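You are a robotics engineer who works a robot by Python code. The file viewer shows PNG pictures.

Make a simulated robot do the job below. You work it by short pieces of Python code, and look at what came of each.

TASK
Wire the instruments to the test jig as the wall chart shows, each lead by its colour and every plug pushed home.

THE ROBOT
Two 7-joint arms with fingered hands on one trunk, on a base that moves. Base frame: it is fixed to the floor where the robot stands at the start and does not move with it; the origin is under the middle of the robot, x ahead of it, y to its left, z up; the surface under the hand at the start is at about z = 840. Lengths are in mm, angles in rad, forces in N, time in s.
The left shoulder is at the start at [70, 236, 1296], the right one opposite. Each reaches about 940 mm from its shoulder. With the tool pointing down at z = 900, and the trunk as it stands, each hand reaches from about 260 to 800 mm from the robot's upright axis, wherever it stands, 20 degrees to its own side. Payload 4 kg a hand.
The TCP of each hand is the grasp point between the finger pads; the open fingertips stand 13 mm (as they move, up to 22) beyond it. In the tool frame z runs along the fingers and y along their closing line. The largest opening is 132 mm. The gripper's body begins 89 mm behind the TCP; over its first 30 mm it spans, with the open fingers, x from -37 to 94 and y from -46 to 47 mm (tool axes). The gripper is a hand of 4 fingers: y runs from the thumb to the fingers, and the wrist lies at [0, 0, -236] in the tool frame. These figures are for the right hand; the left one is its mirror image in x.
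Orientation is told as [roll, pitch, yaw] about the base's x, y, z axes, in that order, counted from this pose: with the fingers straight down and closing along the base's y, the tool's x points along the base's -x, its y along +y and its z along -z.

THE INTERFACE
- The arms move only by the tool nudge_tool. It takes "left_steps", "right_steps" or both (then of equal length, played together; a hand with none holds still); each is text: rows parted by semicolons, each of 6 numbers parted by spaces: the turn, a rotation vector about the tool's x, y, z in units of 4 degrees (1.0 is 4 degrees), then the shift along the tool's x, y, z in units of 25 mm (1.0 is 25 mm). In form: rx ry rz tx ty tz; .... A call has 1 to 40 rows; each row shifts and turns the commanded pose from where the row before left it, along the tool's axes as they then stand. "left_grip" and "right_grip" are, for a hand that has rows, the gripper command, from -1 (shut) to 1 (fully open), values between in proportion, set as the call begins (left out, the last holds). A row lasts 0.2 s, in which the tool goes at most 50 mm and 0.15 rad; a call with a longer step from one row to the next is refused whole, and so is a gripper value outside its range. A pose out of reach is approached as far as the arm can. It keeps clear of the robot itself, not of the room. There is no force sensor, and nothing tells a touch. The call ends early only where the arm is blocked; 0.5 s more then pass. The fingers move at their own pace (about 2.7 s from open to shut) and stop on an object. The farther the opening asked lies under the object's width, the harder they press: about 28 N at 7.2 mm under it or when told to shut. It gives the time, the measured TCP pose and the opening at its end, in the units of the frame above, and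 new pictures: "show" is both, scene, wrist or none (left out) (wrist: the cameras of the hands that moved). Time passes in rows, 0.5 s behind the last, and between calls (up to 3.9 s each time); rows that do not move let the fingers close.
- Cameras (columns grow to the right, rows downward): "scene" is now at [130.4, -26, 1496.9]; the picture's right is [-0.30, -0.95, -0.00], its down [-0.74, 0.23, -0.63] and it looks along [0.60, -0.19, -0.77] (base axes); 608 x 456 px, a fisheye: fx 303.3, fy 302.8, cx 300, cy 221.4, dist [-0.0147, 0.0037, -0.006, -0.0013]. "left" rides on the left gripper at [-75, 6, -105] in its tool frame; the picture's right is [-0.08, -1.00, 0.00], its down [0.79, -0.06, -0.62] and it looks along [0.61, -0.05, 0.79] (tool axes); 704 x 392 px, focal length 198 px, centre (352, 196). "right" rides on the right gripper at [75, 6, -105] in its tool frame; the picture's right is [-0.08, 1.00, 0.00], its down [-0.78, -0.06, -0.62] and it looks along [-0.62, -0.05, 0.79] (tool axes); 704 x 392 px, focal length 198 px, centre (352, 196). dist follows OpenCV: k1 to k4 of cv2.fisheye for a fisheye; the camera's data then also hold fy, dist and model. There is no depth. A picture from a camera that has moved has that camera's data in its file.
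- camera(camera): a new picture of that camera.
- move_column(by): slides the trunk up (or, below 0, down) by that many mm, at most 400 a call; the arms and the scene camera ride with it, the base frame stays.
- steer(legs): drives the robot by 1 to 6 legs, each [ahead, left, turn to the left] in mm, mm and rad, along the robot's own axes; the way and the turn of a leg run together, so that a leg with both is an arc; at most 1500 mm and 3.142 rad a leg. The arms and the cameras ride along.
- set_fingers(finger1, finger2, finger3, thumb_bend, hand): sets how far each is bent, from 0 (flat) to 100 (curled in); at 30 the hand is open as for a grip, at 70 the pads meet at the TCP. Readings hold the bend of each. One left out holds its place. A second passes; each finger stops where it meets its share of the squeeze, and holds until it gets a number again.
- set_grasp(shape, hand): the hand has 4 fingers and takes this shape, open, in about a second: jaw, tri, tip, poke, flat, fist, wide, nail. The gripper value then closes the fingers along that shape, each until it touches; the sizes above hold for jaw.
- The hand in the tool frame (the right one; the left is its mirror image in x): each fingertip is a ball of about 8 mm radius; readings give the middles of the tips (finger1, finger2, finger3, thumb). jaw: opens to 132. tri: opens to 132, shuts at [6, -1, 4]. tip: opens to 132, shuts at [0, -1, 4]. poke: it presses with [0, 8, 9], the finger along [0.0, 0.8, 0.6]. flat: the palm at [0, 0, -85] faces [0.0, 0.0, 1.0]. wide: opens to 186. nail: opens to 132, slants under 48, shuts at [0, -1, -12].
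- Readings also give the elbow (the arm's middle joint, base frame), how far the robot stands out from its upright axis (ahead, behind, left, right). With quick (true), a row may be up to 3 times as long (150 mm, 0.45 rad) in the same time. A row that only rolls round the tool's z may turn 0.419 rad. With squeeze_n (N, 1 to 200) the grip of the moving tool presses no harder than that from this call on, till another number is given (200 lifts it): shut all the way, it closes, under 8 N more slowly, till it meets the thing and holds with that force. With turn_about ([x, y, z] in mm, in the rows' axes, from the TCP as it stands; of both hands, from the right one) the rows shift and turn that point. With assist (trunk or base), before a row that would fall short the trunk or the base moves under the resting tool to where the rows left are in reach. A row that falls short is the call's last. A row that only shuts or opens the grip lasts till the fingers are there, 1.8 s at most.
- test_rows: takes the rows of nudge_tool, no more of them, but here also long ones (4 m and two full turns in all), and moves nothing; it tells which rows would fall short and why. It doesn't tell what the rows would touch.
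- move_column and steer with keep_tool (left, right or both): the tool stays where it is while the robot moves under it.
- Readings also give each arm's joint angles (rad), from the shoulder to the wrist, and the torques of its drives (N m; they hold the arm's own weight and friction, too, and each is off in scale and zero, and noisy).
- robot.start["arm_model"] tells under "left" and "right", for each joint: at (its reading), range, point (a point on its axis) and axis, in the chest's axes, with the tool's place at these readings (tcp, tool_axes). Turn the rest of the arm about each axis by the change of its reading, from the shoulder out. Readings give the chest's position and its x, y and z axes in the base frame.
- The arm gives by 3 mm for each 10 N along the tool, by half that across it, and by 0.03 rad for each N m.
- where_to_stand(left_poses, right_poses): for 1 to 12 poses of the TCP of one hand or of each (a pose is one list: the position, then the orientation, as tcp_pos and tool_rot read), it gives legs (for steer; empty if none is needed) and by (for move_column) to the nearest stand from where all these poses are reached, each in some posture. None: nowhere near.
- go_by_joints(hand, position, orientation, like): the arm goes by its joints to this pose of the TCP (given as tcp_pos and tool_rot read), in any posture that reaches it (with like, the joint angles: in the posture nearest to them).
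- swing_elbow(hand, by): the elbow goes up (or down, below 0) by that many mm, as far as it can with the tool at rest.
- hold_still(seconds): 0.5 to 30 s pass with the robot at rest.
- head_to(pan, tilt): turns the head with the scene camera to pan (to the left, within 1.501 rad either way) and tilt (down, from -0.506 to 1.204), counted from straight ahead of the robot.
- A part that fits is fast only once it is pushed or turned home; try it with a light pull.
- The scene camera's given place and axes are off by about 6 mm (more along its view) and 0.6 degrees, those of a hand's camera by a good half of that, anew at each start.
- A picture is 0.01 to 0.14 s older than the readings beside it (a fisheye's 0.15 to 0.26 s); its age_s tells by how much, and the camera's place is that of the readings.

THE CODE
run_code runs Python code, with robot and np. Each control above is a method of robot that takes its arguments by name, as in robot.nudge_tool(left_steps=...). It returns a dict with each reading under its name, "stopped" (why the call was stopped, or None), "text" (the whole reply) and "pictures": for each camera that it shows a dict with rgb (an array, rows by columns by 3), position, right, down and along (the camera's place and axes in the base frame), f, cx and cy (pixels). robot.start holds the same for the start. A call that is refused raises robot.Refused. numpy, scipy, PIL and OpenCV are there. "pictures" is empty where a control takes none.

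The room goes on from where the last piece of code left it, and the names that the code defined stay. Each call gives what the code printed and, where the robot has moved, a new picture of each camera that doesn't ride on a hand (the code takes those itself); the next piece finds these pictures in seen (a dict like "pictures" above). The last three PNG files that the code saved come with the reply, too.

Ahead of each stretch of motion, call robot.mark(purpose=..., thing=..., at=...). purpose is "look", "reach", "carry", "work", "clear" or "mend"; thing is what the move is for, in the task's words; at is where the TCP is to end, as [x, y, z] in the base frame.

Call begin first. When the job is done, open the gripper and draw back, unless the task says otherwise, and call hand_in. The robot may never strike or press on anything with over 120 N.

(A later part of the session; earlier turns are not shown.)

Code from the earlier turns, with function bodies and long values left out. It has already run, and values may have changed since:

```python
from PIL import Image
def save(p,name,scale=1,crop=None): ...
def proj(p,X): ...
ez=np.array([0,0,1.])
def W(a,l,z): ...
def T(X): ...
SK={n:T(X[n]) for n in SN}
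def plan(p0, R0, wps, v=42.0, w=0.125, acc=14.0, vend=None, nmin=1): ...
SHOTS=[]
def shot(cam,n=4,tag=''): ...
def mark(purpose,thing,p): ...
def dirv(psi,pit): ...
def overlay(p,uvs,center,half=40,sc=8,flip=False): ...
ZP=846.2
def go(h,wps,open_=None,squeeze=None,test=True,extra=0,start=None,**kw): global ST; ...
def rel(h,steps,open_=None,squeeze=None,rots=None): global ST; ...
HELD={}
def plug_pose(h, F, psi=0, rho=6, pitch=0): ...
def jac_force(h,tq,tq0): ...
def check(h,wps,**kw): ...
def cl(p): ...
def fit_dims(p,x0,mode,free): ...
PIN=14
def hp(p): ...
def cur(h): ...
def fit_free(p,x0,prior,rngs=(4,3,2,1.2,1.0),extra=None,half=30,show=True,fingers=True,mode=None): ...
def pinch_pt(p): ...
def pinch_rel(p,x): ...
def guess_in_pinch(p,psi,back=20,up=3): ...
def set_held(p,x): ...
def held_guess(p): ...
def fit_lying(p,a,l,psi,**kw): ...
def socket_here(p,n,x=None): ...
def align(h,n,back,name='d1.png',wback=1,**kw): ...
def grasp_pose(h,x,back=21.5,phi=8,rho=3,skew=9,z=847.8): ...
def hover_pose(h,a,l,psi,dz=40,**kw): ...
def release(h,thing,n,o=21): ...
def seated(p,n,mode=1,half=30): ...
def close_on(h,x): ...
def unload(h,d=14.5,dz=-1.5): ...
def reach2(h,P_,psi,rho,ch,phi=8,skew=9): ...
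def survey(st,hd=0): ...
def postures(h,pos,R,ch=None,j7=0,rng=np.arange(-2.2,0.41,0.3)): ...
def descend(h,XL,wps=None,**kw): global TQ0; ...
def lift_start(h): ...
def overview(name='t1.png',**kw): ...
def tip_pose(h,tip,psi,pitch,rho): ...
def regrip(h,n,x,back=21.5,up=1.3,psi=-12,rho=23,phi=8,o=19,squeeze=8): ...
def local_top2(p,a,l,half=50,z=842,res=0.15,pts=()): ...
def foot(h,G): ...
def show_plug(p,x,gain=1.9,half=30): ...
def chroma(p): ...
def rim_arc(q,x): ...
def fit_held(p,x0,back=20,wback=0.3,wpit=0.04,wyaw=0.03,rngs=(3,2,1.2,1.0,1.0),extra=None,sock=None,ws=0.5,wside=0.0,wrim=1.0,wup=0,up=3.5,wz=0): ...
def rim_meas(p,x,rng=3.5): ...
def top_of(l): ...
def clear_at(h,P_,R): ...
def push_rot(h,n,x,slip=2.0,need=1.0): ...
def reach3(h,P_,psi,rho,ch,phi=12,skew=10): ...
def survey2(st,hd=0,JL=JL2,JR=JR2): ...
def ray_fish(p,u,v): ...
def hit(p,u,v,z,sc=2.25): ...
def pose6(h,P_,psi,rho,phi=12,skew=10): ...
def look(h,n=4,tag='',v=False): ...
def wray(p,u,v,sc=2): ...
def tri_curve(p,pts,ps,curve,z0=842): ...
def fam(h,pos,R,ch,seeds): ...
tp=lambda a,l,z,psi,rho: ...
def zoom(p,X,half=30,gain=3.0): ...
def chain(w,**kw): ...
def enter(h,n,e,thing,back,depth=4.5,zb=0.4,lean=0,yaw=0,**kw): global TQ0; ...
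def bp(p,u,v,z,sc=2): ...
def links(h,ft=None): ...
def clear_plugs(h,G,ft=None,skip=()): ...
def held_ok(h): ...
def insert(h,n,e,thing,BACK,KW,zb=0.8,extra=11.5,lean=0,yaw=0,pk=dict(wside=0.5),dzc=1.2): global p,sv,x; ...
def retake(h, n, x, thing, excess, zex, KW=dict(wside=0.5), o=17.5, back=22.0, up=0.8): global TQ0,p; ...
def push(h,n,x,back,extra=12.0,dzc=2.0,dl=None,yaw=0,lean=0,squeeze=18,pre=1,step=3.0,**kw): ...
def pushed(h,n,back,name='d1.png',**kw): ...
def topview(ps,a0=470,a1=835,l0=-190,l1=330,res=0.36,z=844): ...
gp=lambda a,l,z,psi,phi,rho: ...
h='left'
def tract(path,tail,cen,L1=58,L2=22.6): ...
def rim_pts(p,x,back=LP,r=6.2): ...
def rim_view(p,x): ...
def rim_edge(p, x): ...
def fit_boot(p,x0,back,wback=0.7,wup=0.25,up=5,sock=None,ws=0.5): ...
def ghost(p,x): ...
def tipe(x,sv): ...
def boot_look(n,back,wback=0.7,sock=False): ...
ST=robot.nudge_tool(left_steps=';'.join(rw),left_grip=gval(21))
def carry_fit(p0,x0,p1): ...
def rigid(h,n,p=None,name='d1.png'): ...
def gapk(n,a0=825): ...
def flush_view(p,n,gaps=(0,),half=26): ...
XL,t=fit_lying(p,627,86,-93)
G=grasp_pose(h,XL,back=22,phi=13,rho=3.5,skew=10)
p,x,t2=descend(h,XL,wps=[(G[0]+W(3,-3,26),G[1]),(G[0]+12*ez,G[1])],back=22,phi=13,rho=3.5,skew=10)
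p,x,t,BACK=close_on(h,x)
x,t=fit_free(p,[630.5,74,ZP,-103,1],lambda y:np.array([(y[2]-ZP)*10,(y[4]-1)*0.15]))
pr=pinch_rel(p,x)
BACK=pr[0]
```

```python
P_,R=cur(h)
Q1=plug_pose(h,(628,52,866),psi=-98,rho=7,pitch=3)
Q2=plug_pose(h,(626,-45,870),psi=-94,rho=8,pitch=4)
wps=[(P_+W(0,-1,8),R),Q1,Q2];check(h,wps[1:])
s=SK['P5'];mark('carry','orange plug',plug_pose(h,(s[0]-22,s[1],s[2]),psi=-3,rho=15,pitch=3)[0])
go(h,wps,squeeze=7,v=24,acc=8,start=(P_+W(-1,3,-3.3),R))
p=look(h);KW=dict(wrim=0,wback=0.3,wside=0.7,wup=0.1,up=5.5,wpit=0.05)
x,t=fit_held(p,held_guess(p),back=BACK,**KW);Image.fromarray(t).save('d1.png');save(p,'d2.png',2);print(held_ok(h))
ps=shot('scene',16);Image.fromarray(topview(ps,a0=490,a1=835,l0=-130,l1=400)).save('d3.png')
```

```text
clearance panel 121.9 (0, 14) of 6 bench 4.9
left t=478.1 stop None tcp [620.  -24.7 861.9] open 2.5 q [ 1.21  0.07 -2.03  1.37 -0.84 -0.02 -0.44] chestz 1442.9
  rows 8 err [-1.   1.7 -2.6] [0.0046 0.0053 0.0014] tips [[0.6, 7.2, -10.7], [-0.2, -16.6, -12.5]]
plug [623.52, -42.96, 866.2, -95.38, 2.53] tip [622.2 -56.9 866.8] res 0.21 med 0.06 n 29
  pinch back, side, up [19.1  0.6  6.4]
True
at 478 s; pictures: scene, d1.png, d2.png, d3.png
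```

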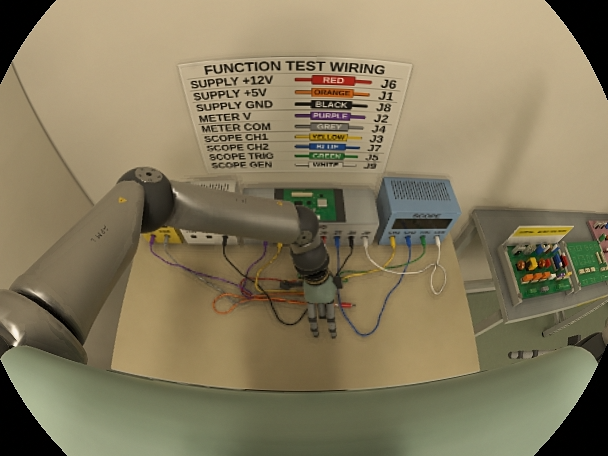

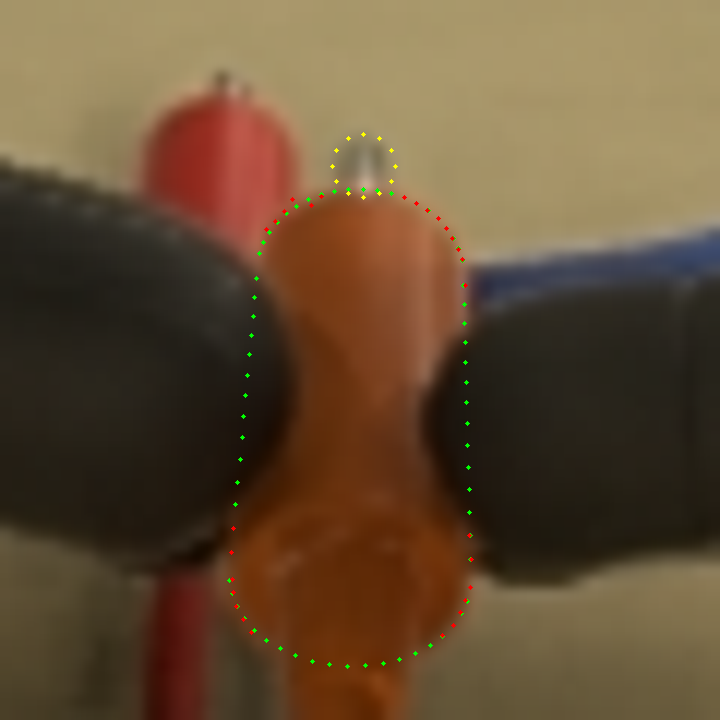

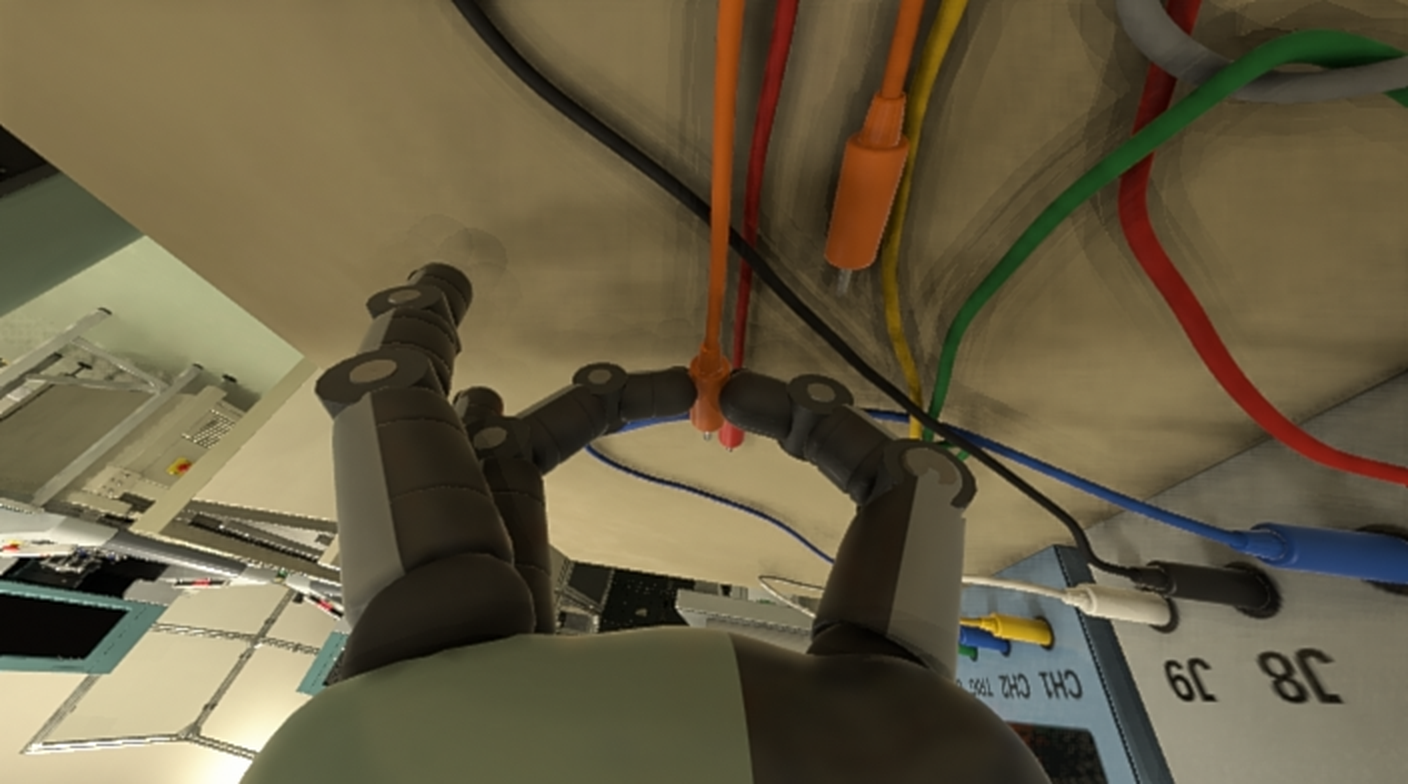

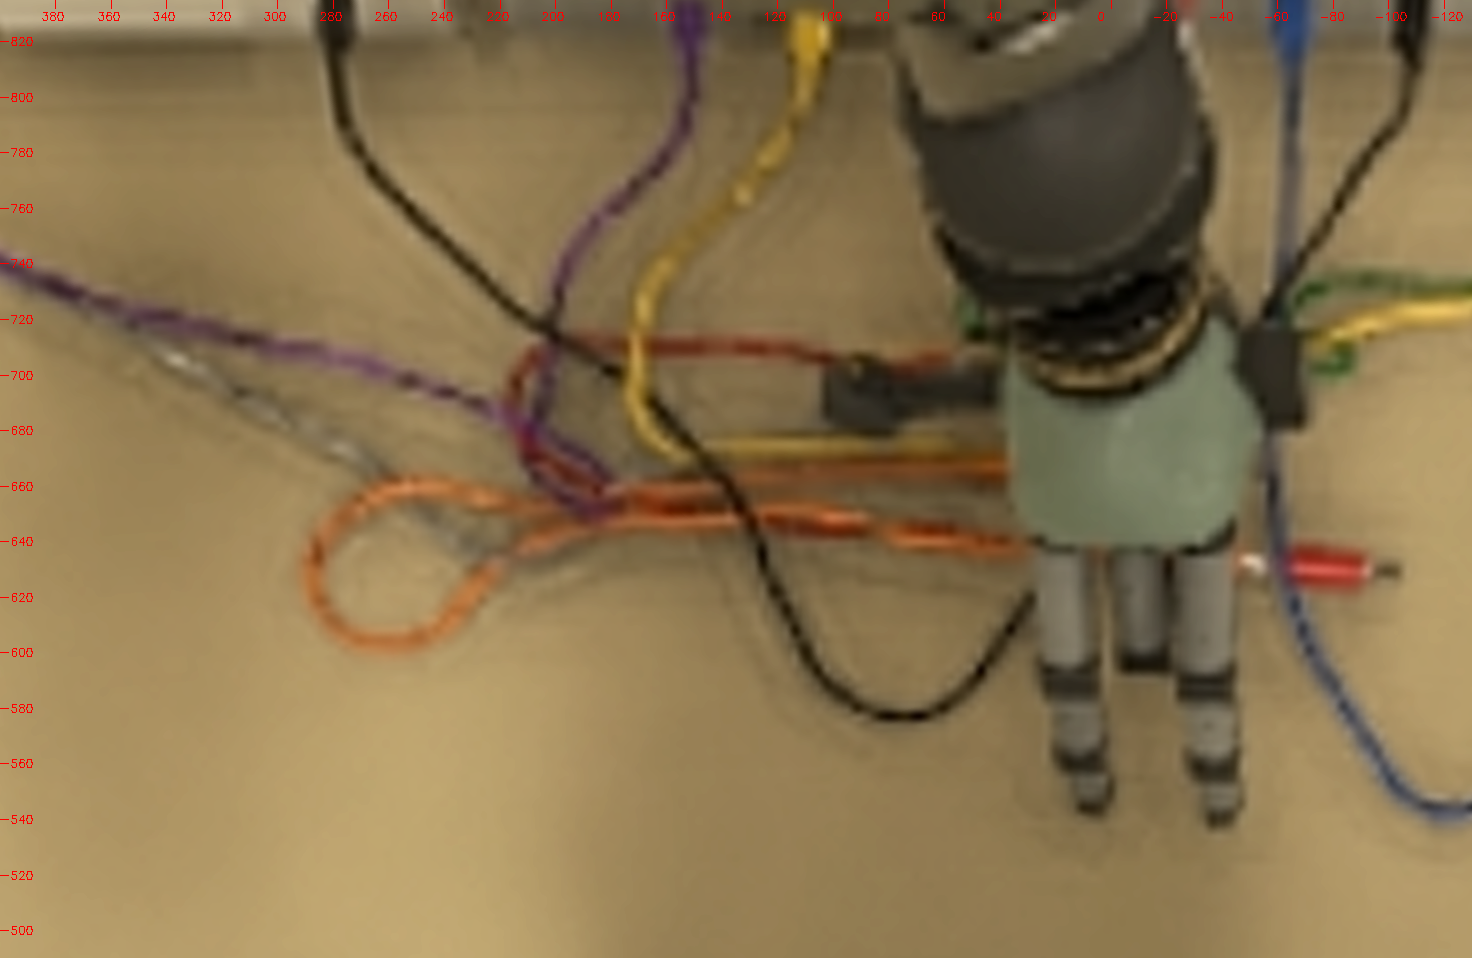

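```python
set_held(p,x);s=SK['P5']
for rho in(12,15,18):
  for psi,pit in((-4,3),(-6,5)):
    Q=plug_pose(h,(s[0]-4,s[1],s[2]),psi=psi,rho=rho,pitch=pit)
    print(rho,psi,pit,[(round(a,1),i) for a,i in clear_at(h,*Q)[:4]],clear_plugs(h,Q))
```

```text
12 -4 3 [(np.float64(2.5), 2), (np.float64(9.7), 7), (np.float64(10.1), 10), (np.float64(10.4), 13)] [('GND', np.float64(9.7), 1)]
12 -6 5 [(np.float64(5.9), 2), (np.float64(9.1), 13), (np.float64(11.8), 14), (np.float64(12.1), 10)] [('GND', np.float64(10.3), 1)]
15 -4 3 [(np.float64(2.7), 2), (np.float64(9.6), 10), (np.float64(9.8), 7), (np.float64(10.3), 13)] [('GND', np.float64(11.4), 1)]
15 -6 5 [(np.float64(6.2), 2), (np.float64(8.9), 13), (np.float64(11.4), 14), (np.float64(11.4), 10)] [('GND', np.float64(11.9), 1)]
18 -4 3 [(np.float64(2.8), 2), (np.float64(9.2), 10), (np.float64(9.9), 7), (np.float64(10.2), 13)] [('GND', np.float64(13.1), 1)]
18 -6 5 [(np.float64(6.5), 2), (np.float64(8.8), 13), (np.float64(10.7), 10), (np.float64(11.0), 14)] [('GND', np.float64(13.6), 1)]
at 478 s; pictures: none, as the robot has not moved
```

```python
P_,R=cur(h)
wps=[plug_pose(h,(660,-76,882),psi=-86,rho=8,pitch=4),
     plug_pose(h,(718,-62,908),psi=-68,rho=9,pitch=5),
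     plug_pose(h,(752,60,922),psi=-42,rho=10,pitch=5),
     plug_pose(h,(768,200,922),psi=-10,rho=11,pitch=5),
     plug_pose(h,(778,315,914),psi=8,rho=13,pitch=5),
     plug_pose(h,(792,338,897),psi=4,rho=13,pitch=4),
     plug_pose(h,(s[0]-27,s[1]+1,s[2]+2),psi=-6,rho=13,pitch=4)]
check(h,wps)
ps_=plan(P_,R,wps,v=32,acc=9);print(len(ps_),[(k,c) for k,c in enumerate([clear_plugs(h,q) for q in ps_]) if c and min(z[1] for z in c)<10])
go(h,wps,v=32,acc=9)
KW=dict(wrim=0,wback=0.3,wside=0.7,wup=0.1,up=6.2,wpit=0.05)
p,x,sv,e=align(h,'P5',BACK,name='d1.png',**KW);print(held_ok(h));save(p,'d2.png',2)
ps=shot('scene',16);Image.fromarray(topview(ps,a0=490,a1=835,l0=-130,l1=400)).save('d3.png')
```

```text
clearance panel 12.8 (19, 17) of 20 bench 15.2
22 []
left t=482.9 stop None tcp [780.1 315.5 881.1] open 2.2 q [ 1.08  0.89 -1.73  1.51 -0.62 -0.17  0.33] chestz 1445.1
  rows 22 err [-0.6 -2.1 -0.8] [-0.001  -0.0004  0.0003] tips [[0.6, 7.2, -10.7], [-0.2, -16.6, -12.5]]
loc ['P5'] [-0.7   1.82  0.51] [-0.0021 -0.0001  0.0031] rms 0.09
plug [797.01, 319.38, 885.8, -5.14, 6.05] tip [810.9 318.1 887.3] res 0.07 med 0.02 n 30
  pinch back, side, up [19.5  0.5  7.2]
socket P5 offset from map [-0.03 -0.09] n 25
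tip - socket [-13.76  -0.43   3.33] [27.0, 75.0, 26.0, 55.0]
True
at 483 s; pictures: scene, d1.png, d2.png, d3.png
```

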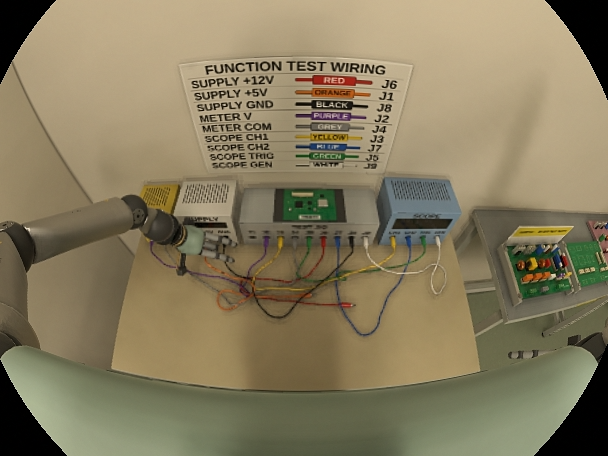

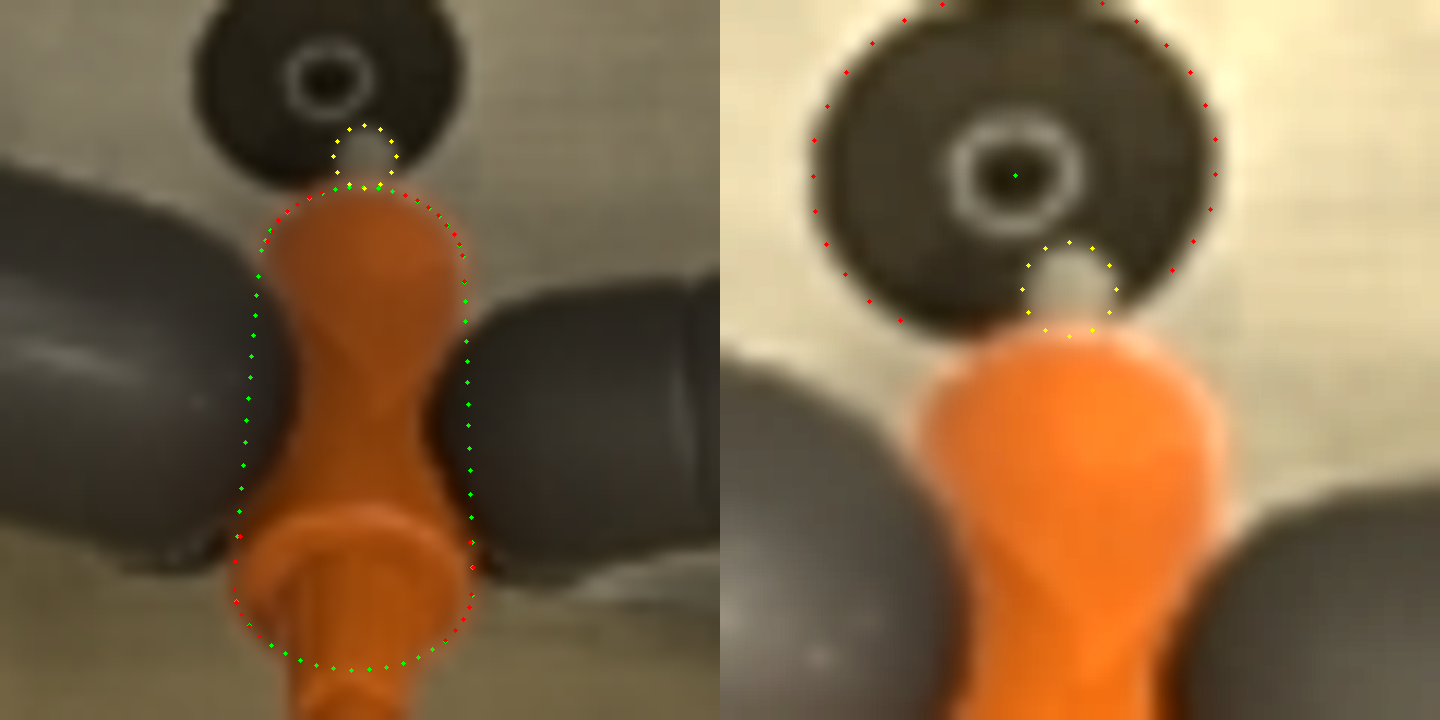

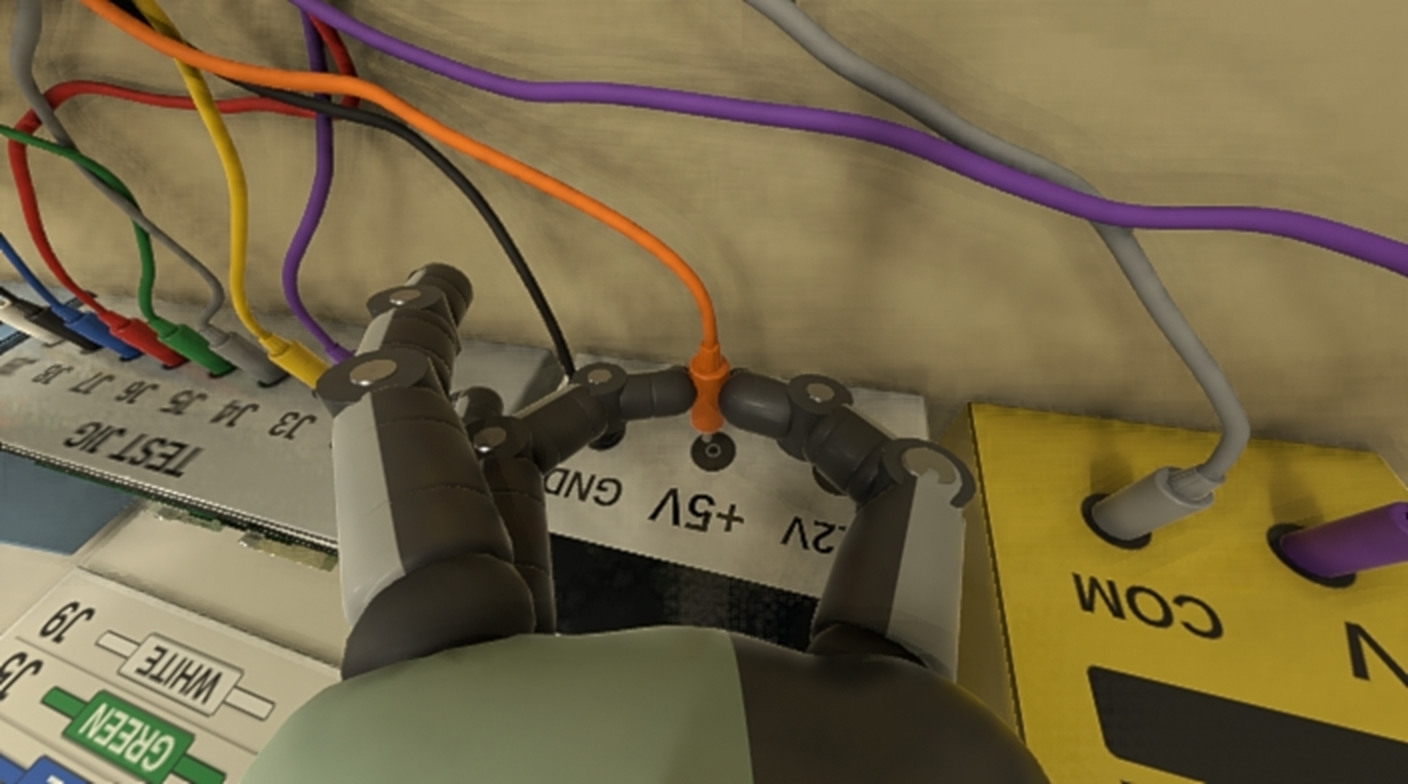

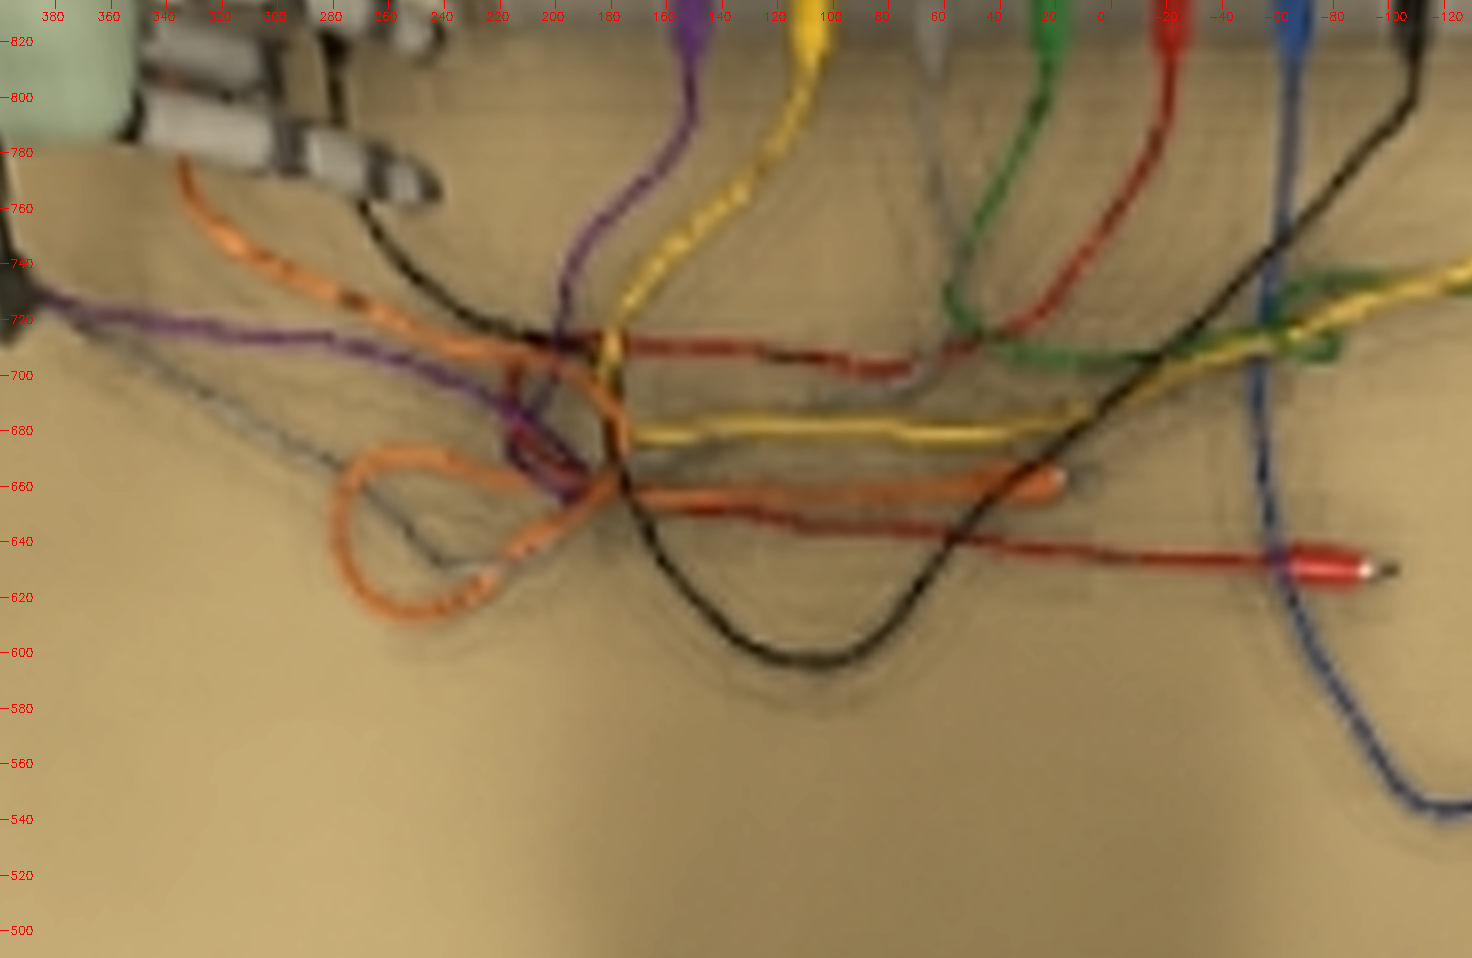

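```python
BACK=19.5;KW['up']=7.0
P_,R=cur(h);tip=T(R@(HELD[h][0]+PIN*HELD[h][1]));rv=np.array([0,1.5,0]);e2=np.array(e)+np.cross(np.radians(rv),tip)
mark('work','orange plug',P_+W(-e2[0]+14,-e2[1],-e2[2]))
da=-e2[0]-2.3
rel(h,[(da*0.55,-e2[1]*0.8,(-e2[2]+0.2)*0.8),(da*0.45,-e2[1]*0.2,(-e2[2]+0.2)*0.2)],rots=[rv,(0,0,0)])
p,x,sv,e=align(h,'P5',BACK,name='d1.png',**KW);print(held_ok(h))
```

```text
left t=483.8 stop None tcp [791.  315.5 878.2] open 2.2 q [ 1.09  0.85 -1.72  1.44 -0.66 -0.13  0.33] chestz 1445.1
  asked [11.3  0.4 -2.3] moved [12.2 -2.3 -1.7] turned [ 0.26  1.33 -0.14] tips [[0.6, 7.2, -10.7], [-0.2, -16.6, -12.5]] tq [15.4, 4.39, 9.4, 1.85, 0.96, 0.05, -0.14]
loc ['P5'] [-0.86  2.55  0.33] [-0.002   0.      0.0032] rms 0.19
plug [808.86, 319.84, 884.29, -4.55, 6.49] tip [822.7 318.7 885.9] res 0.08 med 0.02 n 32
  pinch back, side, up [19.5  0.5  7.6]
socket P5 offset from map [-0.06 -0.07] n 21
tip - socket [-1.92  0.2   1.91] [27.0, 75.0, 26.0, 55.0]
True
at 484 s; pictures: scene, d1.png
```

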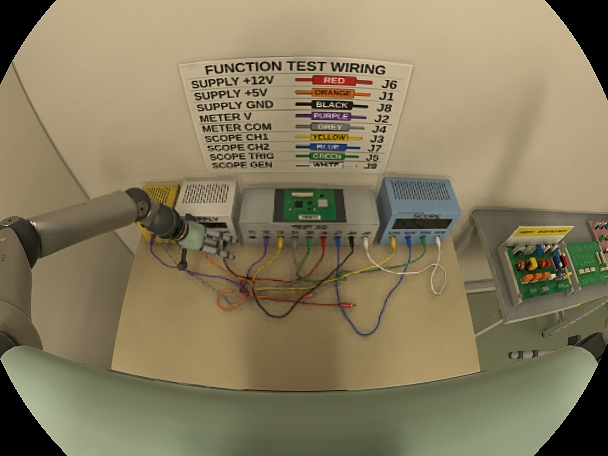

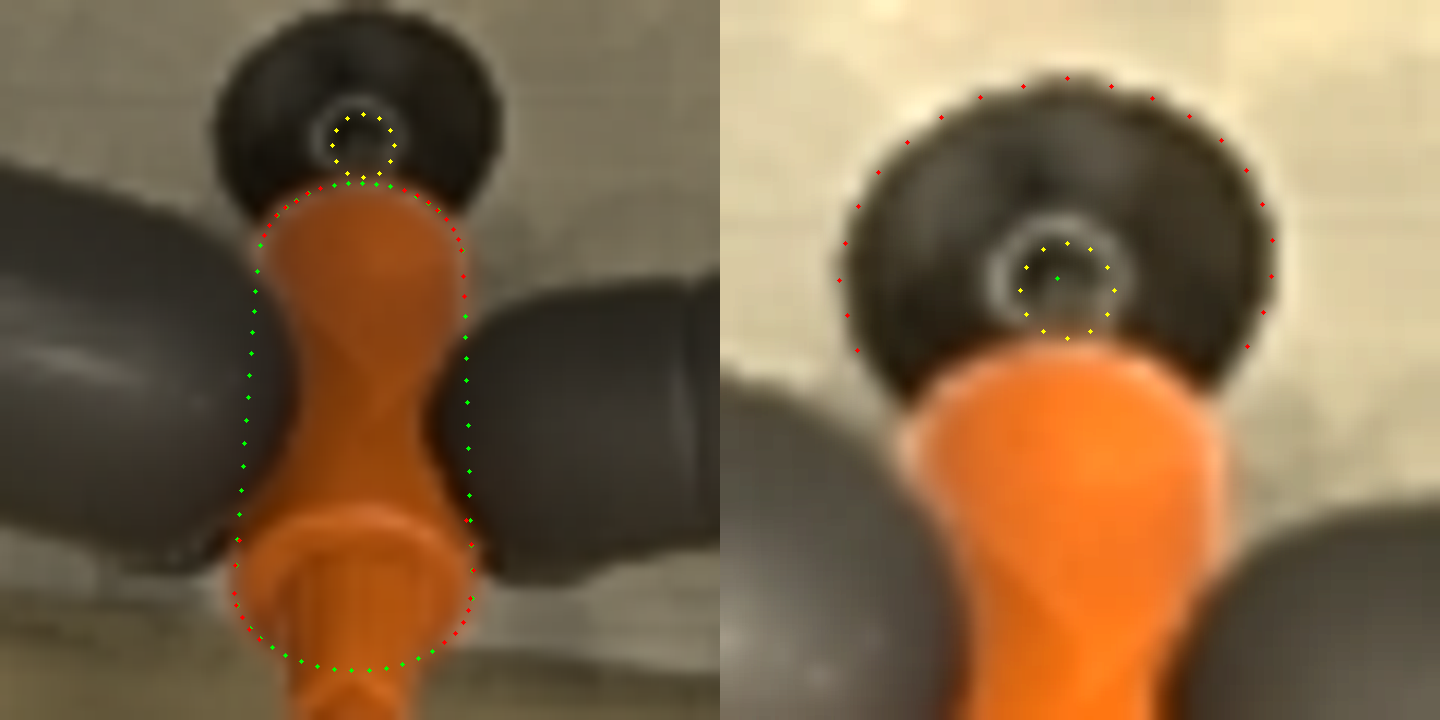

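```python
L=[s_ for s_ in SHOTS if s_.get('cam')=='left'];PG=L[-2];XG=np.array([797.01,319.38,885.8,-5.14,6.05])
p,x,sv,e=rigid(h,'P5',p)
def crop(p,c,half=22,sc=16): return np.clip(overlay(p,[],c,half,sc,True)*1.6,0,255).astype(np.uint8)
c=proj(cl(PG),W(*XG[:3])-6*dirv(XG[3],XG[4]))
A,B=crop(PG,c),crop(p,c);Image.fromarray(np.hstack([A,B])).save('d2.png')
from scipy import ndimage as ndi
for pp in(PG,p):
    im=pp['rgb'].astype(float);m=(im[...,0]-im[...,2])/(im.sum(2)+30);u=int(round(c[0]));v=int(round(c[1]));print(np.round(m[v-26:v+20,u-2:u+3].mean(1)*100).astype(int).tolist())
```

```text
socket P5 offset from map [-0.06 -0.07] n 21
[808.56 319.75 884.04  -5.1    4.71] tip - socket [-2.19 -0.02  1.22]
[53, 54, 54, 54, 54, 54, 54, 56, 55, 52, 43, 42, 50, 52, 52, 52, 52, 52, 52, 51, 50, 50, 50, 50, 49, 48, 48, 48, 48, 48, 48, 47, 47, 47, 47, 47, 44, 35, 21, 15, 10, 8, 9, 12, 12, 10]
[53, 53, 53, 54, 54, 53, 53, 56, 55, 51, 42, 43, 51, 52, 53, 53, 53, 53, 53, 52, 51, 51, 51, 50, 49, 48, 48, 47, 47, 47, 47, 46, 46, 47, 48, 48, 45, 37, 25, 22, 13, 9, 10, 11, 7, 6]
at 484 s; pictures: d1.png, d2.png
```

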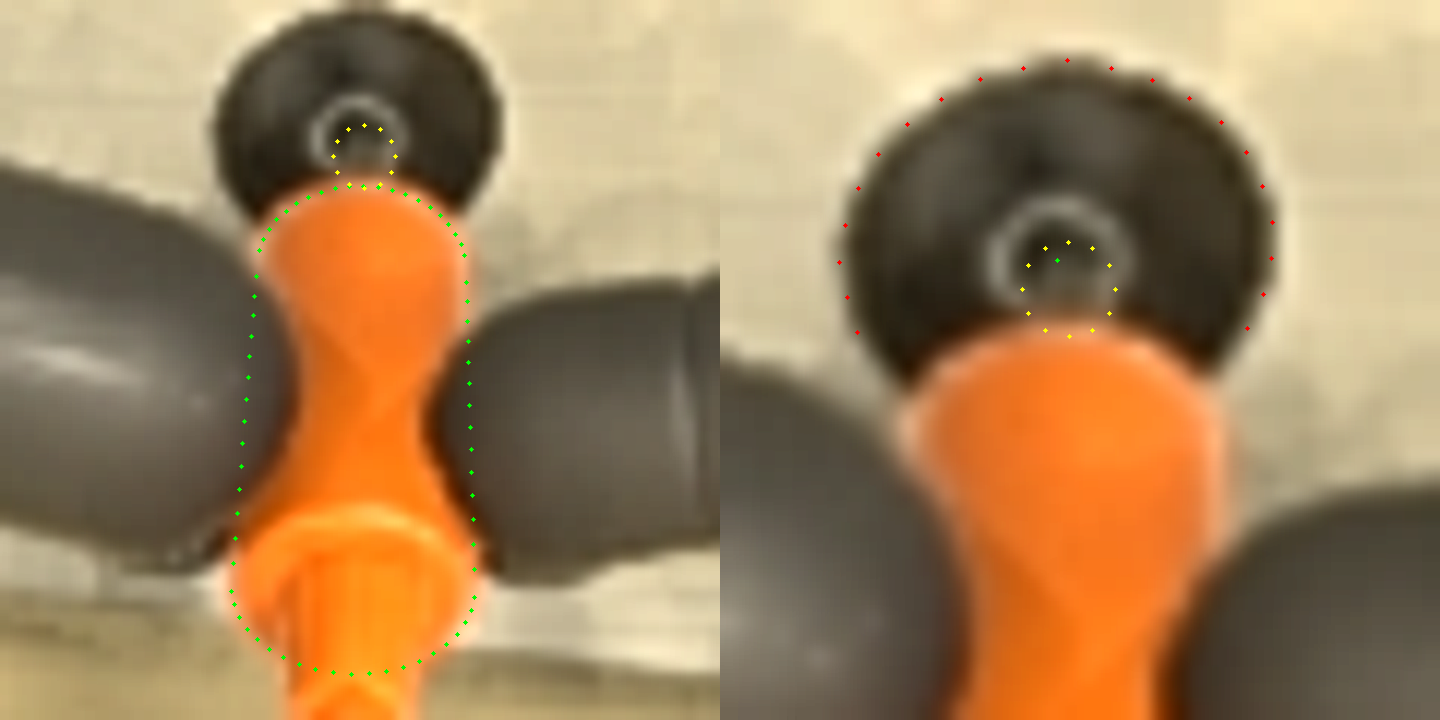

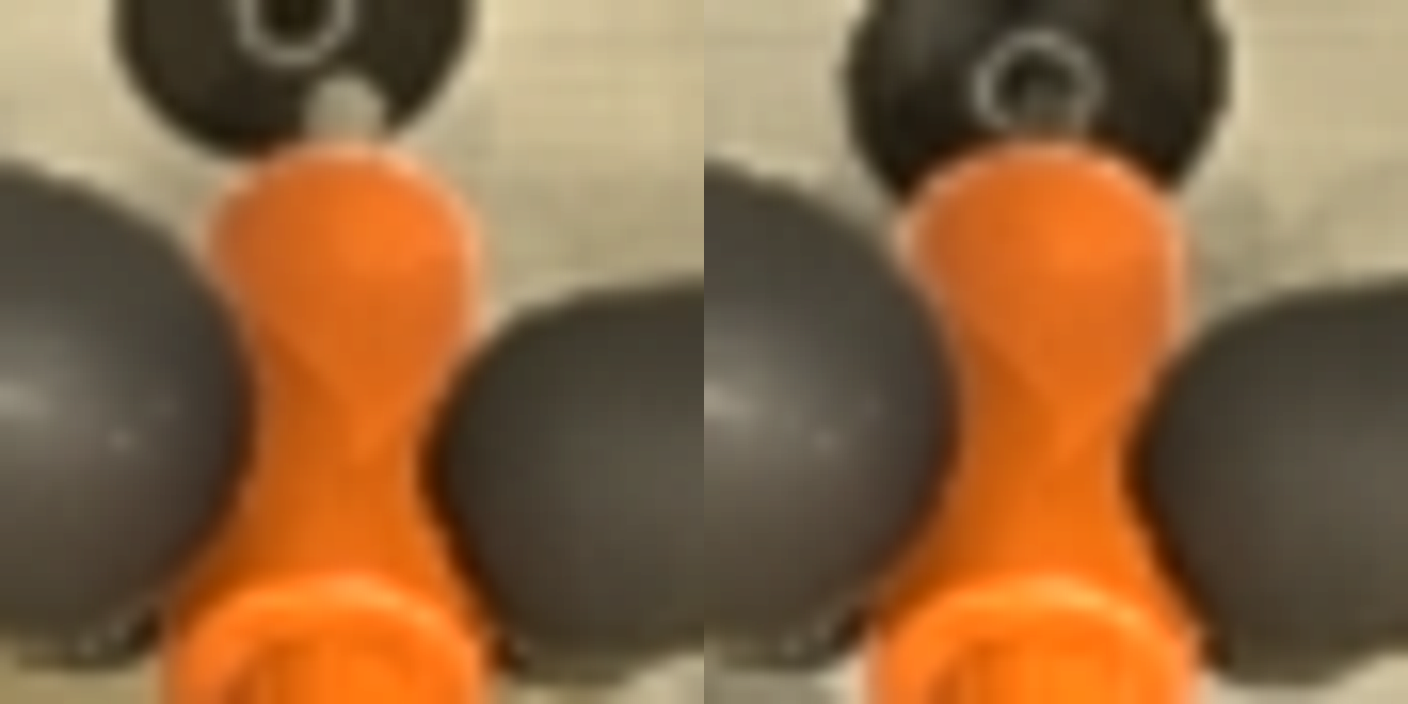

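```python
TQ0=ST[h+'_joint torques']
rel(h,[(0.4,0,-1.1),(1.6,0,0),(2.0,0,0.1),(2.0,0,0.2)])
print(jac_force(h,ST[h+'_joint torques'],TQ0)[0])
p,x,sv,e=rigid(h,'P5');print(held_ok(h))
```

```text
left t=484.9 stop None tcp [795.2 315.2 878. ] open 2.6 q [ 1.09  0.84 -1.72  1.42 -0.67 -0.12  0.33] chestz 1444.9
  asked [ 6.   0.  -0.8] moved [ 3.7 -2.2 -0.2] turned [-0.06  0.28 -0.13] tips [[0.6, 7.2, -10.7], [-0.2, -16.6, -12.5]] tq [18.33, 3.57, 11.2, 1.35, 1.94, -0.24, -0.13]
[ 3.9 -0.8  0.9]
loc ['P5'] [-0.99  1.96  0.08] [-0.002   0.0003  0.0029] rms 0.17
socket P5 offset from map [-0.02  0.03] n 20
[811.36 319.61 883.86  -5.05   4.42] tip - socket [ 0.62 -0.18  0.87]
True
at 485 s; pictures: scene, d1.png
```

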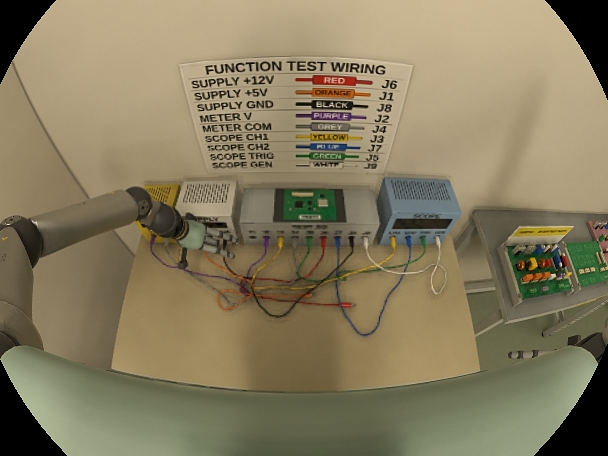

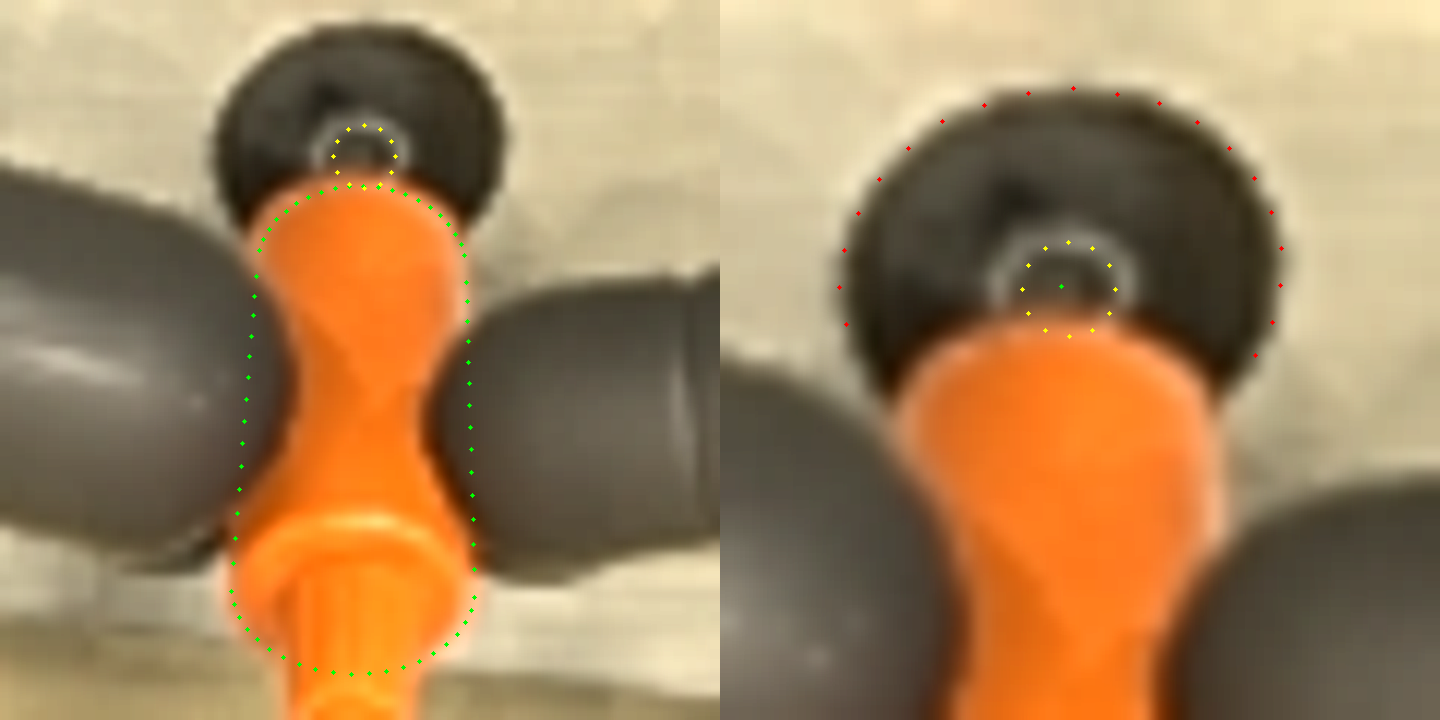

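```python
rel(h,[(-3.6,0,0),(-0.2,0,-1.4),(1.3,0,-0.2),(1.8,0,0),(1.8,0,0)])
print(jac_force(h,ST[h+'_joint torques'],TQ0)[0])
p,x,sv,e=rigid(h,'P5');print(held_ok(h))
```

```text
left t=486.2 stop None tcp [794.7 314.4 877. ] open 2.6 q [ 1.09  0.83 -1.72  1.41 -0.67 -0.12  0.32] chestz 1444.9
  asked [ 1.1 -0.  -1.6] moved [ 2.  -0.8 -2.9] turned [ 0.13 -0.05 -0.21] tips [[0.6, 7.2, -10.7], [-0.2, -16.6, -12.5]] tq [18.35, 3.96, 11.04, 1.04, 1.93, -0.32, -0.18]
[ 4.1 -0.2  0.7]
loc ['P5'] [-0.83  0.74  0.47] [-0.0025 -0.      0.0022] rms 0.05
socket P5 offset from map [-0.04 -0.09] n 23
[812.64 319.58 881.57  -5.13   4.48] tip - socket [ 1.9  -0.22 -1.29]
True
at 486 s; pictures: scene, d1.png
```

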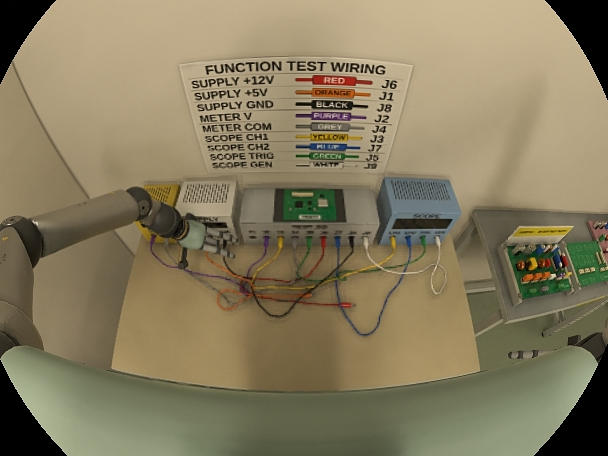

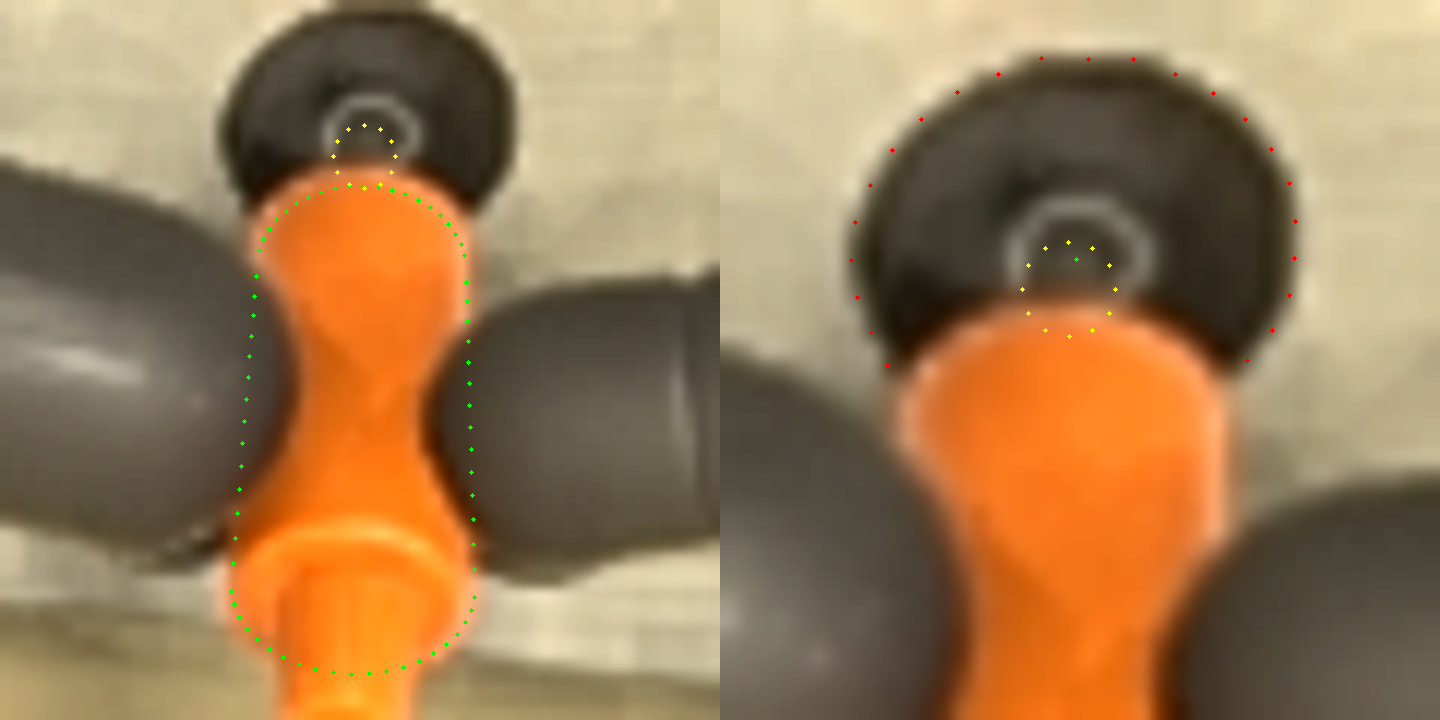

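```python
x,t=fit_held(p,[812.3,319.6,882.4,-5,8],back=19.3,wback=0.3,wside=0.5,wrim=0,wpit=0.02,wup=0.1,up=7.5);Image.fromarray(t).save('d1.png')
print(T(W(*x[:3])+PIN*dirv(x[3],x[4]))-sv)
```

```text
plug [813.14, 319.92, 883.09, -3.76, 12.36] tip [826.8 319.  886.1] res 0.04 med 0.02 n 34
  pinch back, side, up [19.1  0.7  8.4]
[2.13867169 0.47679921 2.13786945]
at 486 s; pictures: d1.png
```

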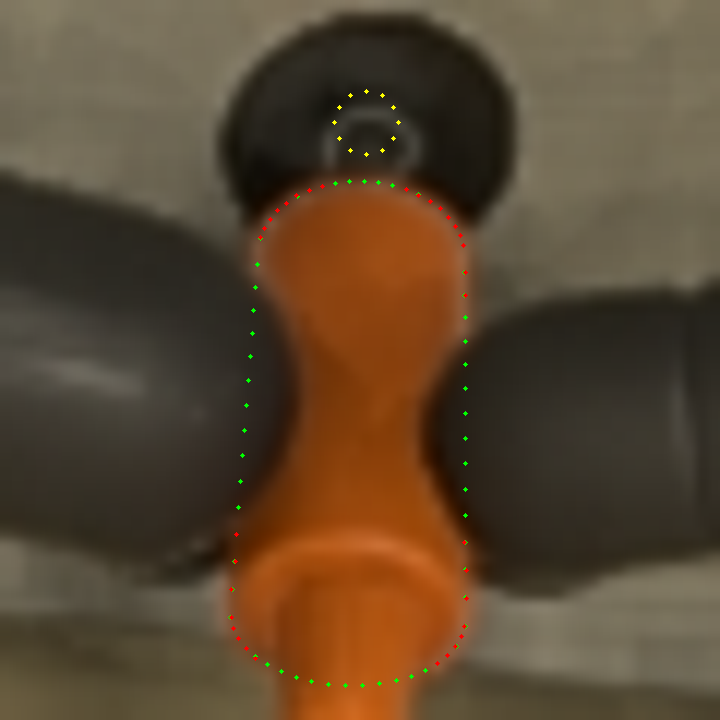

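```python
rel(h,[(-0.5,-0.3,1.8),(-0.3,-0.3,1.8),(0,-0.2,1.6)])
print(jac_force(h,ST[h+'_joint torques'],TQ0)[0])
KW.update(up=7.5,wpit=0.02)
p,x,sv,e=align(h,'P5',19.2,name='d1.png',**KW);print(held_ok(h))
```

```text
left t=487.0 stop None tcp [795.7 314.8 881.2] open 2.7 q [ 1.11  0.84 -1.74  1.43 -0.66 -0.11  0.34] chestz 1445.2
  asked [-0.8 -0.8  5.2] moved [ 2.5 -1.8  5.4] turned [ 0.32  0.   -0.06] tips [[0.6, 7.2, -10.7], [-0.2, -16.6, -12.5]] tq [17.72, 3.27, 10.41, 1.88, 1.81, 0.09, -0.11]
[ 2.6 -1.3  0.9]
loc ['P5'] [-1.31  1.33 -0.52] [-0.0021  0.0009  0.0025] rms 0.16
plug [813.53, 319.87, 885.24, -3.81, 1.98] tip [827.5 318.9 885.7] res 0.07 med 0.03 n 30
  pinch back, side, up [19.3  0.7  7.4]
socket P5 offset from map [0.03 0.14] n 18
tip - socket [2.85 0.33 1.55] [27.0, 75.0, 26.0, 55.0]
True
at 487 s; pictures: scene, d1.png
```

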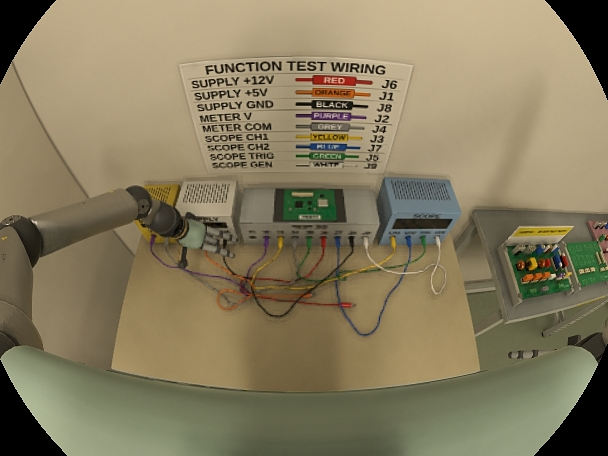

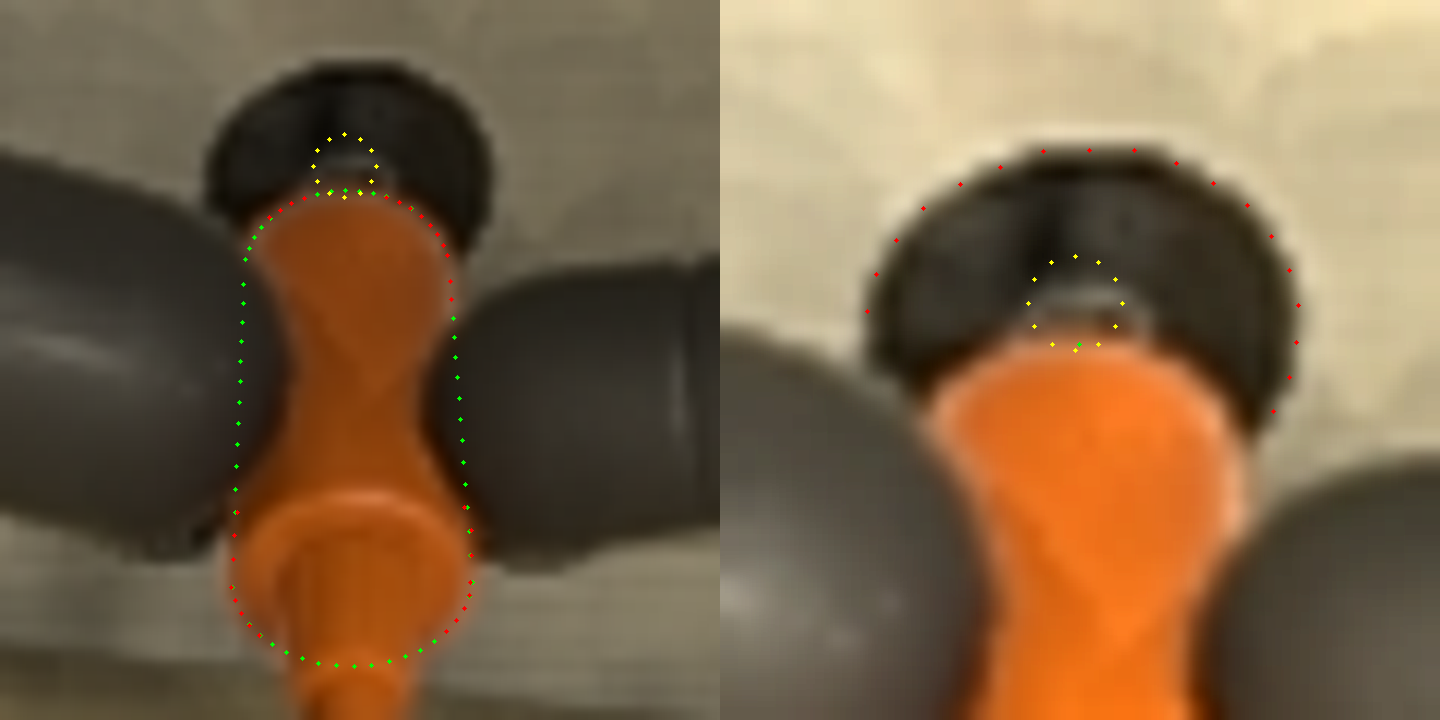

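```python
rel(h,[(1,-0.4,0),(2.3,-0.4,0.1),(2.3,0,0.1),(2.2,0,0.1)],squeeze=10)
print(jac_force(h,ST[h+'_joint torques'],TQ0)[0],held_ok(h))
p,x=pushed(h,'P5',19.5,wside=0.5);print(clear_at(h,*cur(h))[:3])
```

```text
left t=488.3 stop None tcp [802.3 315.6 881.6] open 2.7 q [ 1.12  0.82 -1.74  1.4  -0.68 -0.1   0.34] chestz 1445.2
  asked [ 7.8 -0.8  0.3] moved [ 6.3 -2.   0.1] turned [ 0.1   0.07 -0.11] tips [[0.6, 7.2, -10.7], [-0.2, -16.6, -12.5]] tq [19.61, 3.7, 12.32, 0.61, 2.68, -0.56, -0.23]
[ 6.6 -0.6  0.6] True
loc ['P5'] [-0.67  1.65  0.48] [-0.0021 -0.0001  0.0028] rms 0.14
socket P5 offset from map [-0.06  0.04] n 13
plug [819.64, 318.87, 883.68, -3.42, 5.82] tip [833.5 318.  885.1] res 0.13 med 0.09 n 31
  pinch back, side, up [19.   0.8 11.1]
GAP 5.0 [27.0, 75.0, 26.0, 55.0]
[(np.float64(5.551717222371394), 2), (np.float64(9.314837314792499), 10), (np.float64(10.916847052396179), 13)]
at 488 s; pictures: scene, d1.png
```

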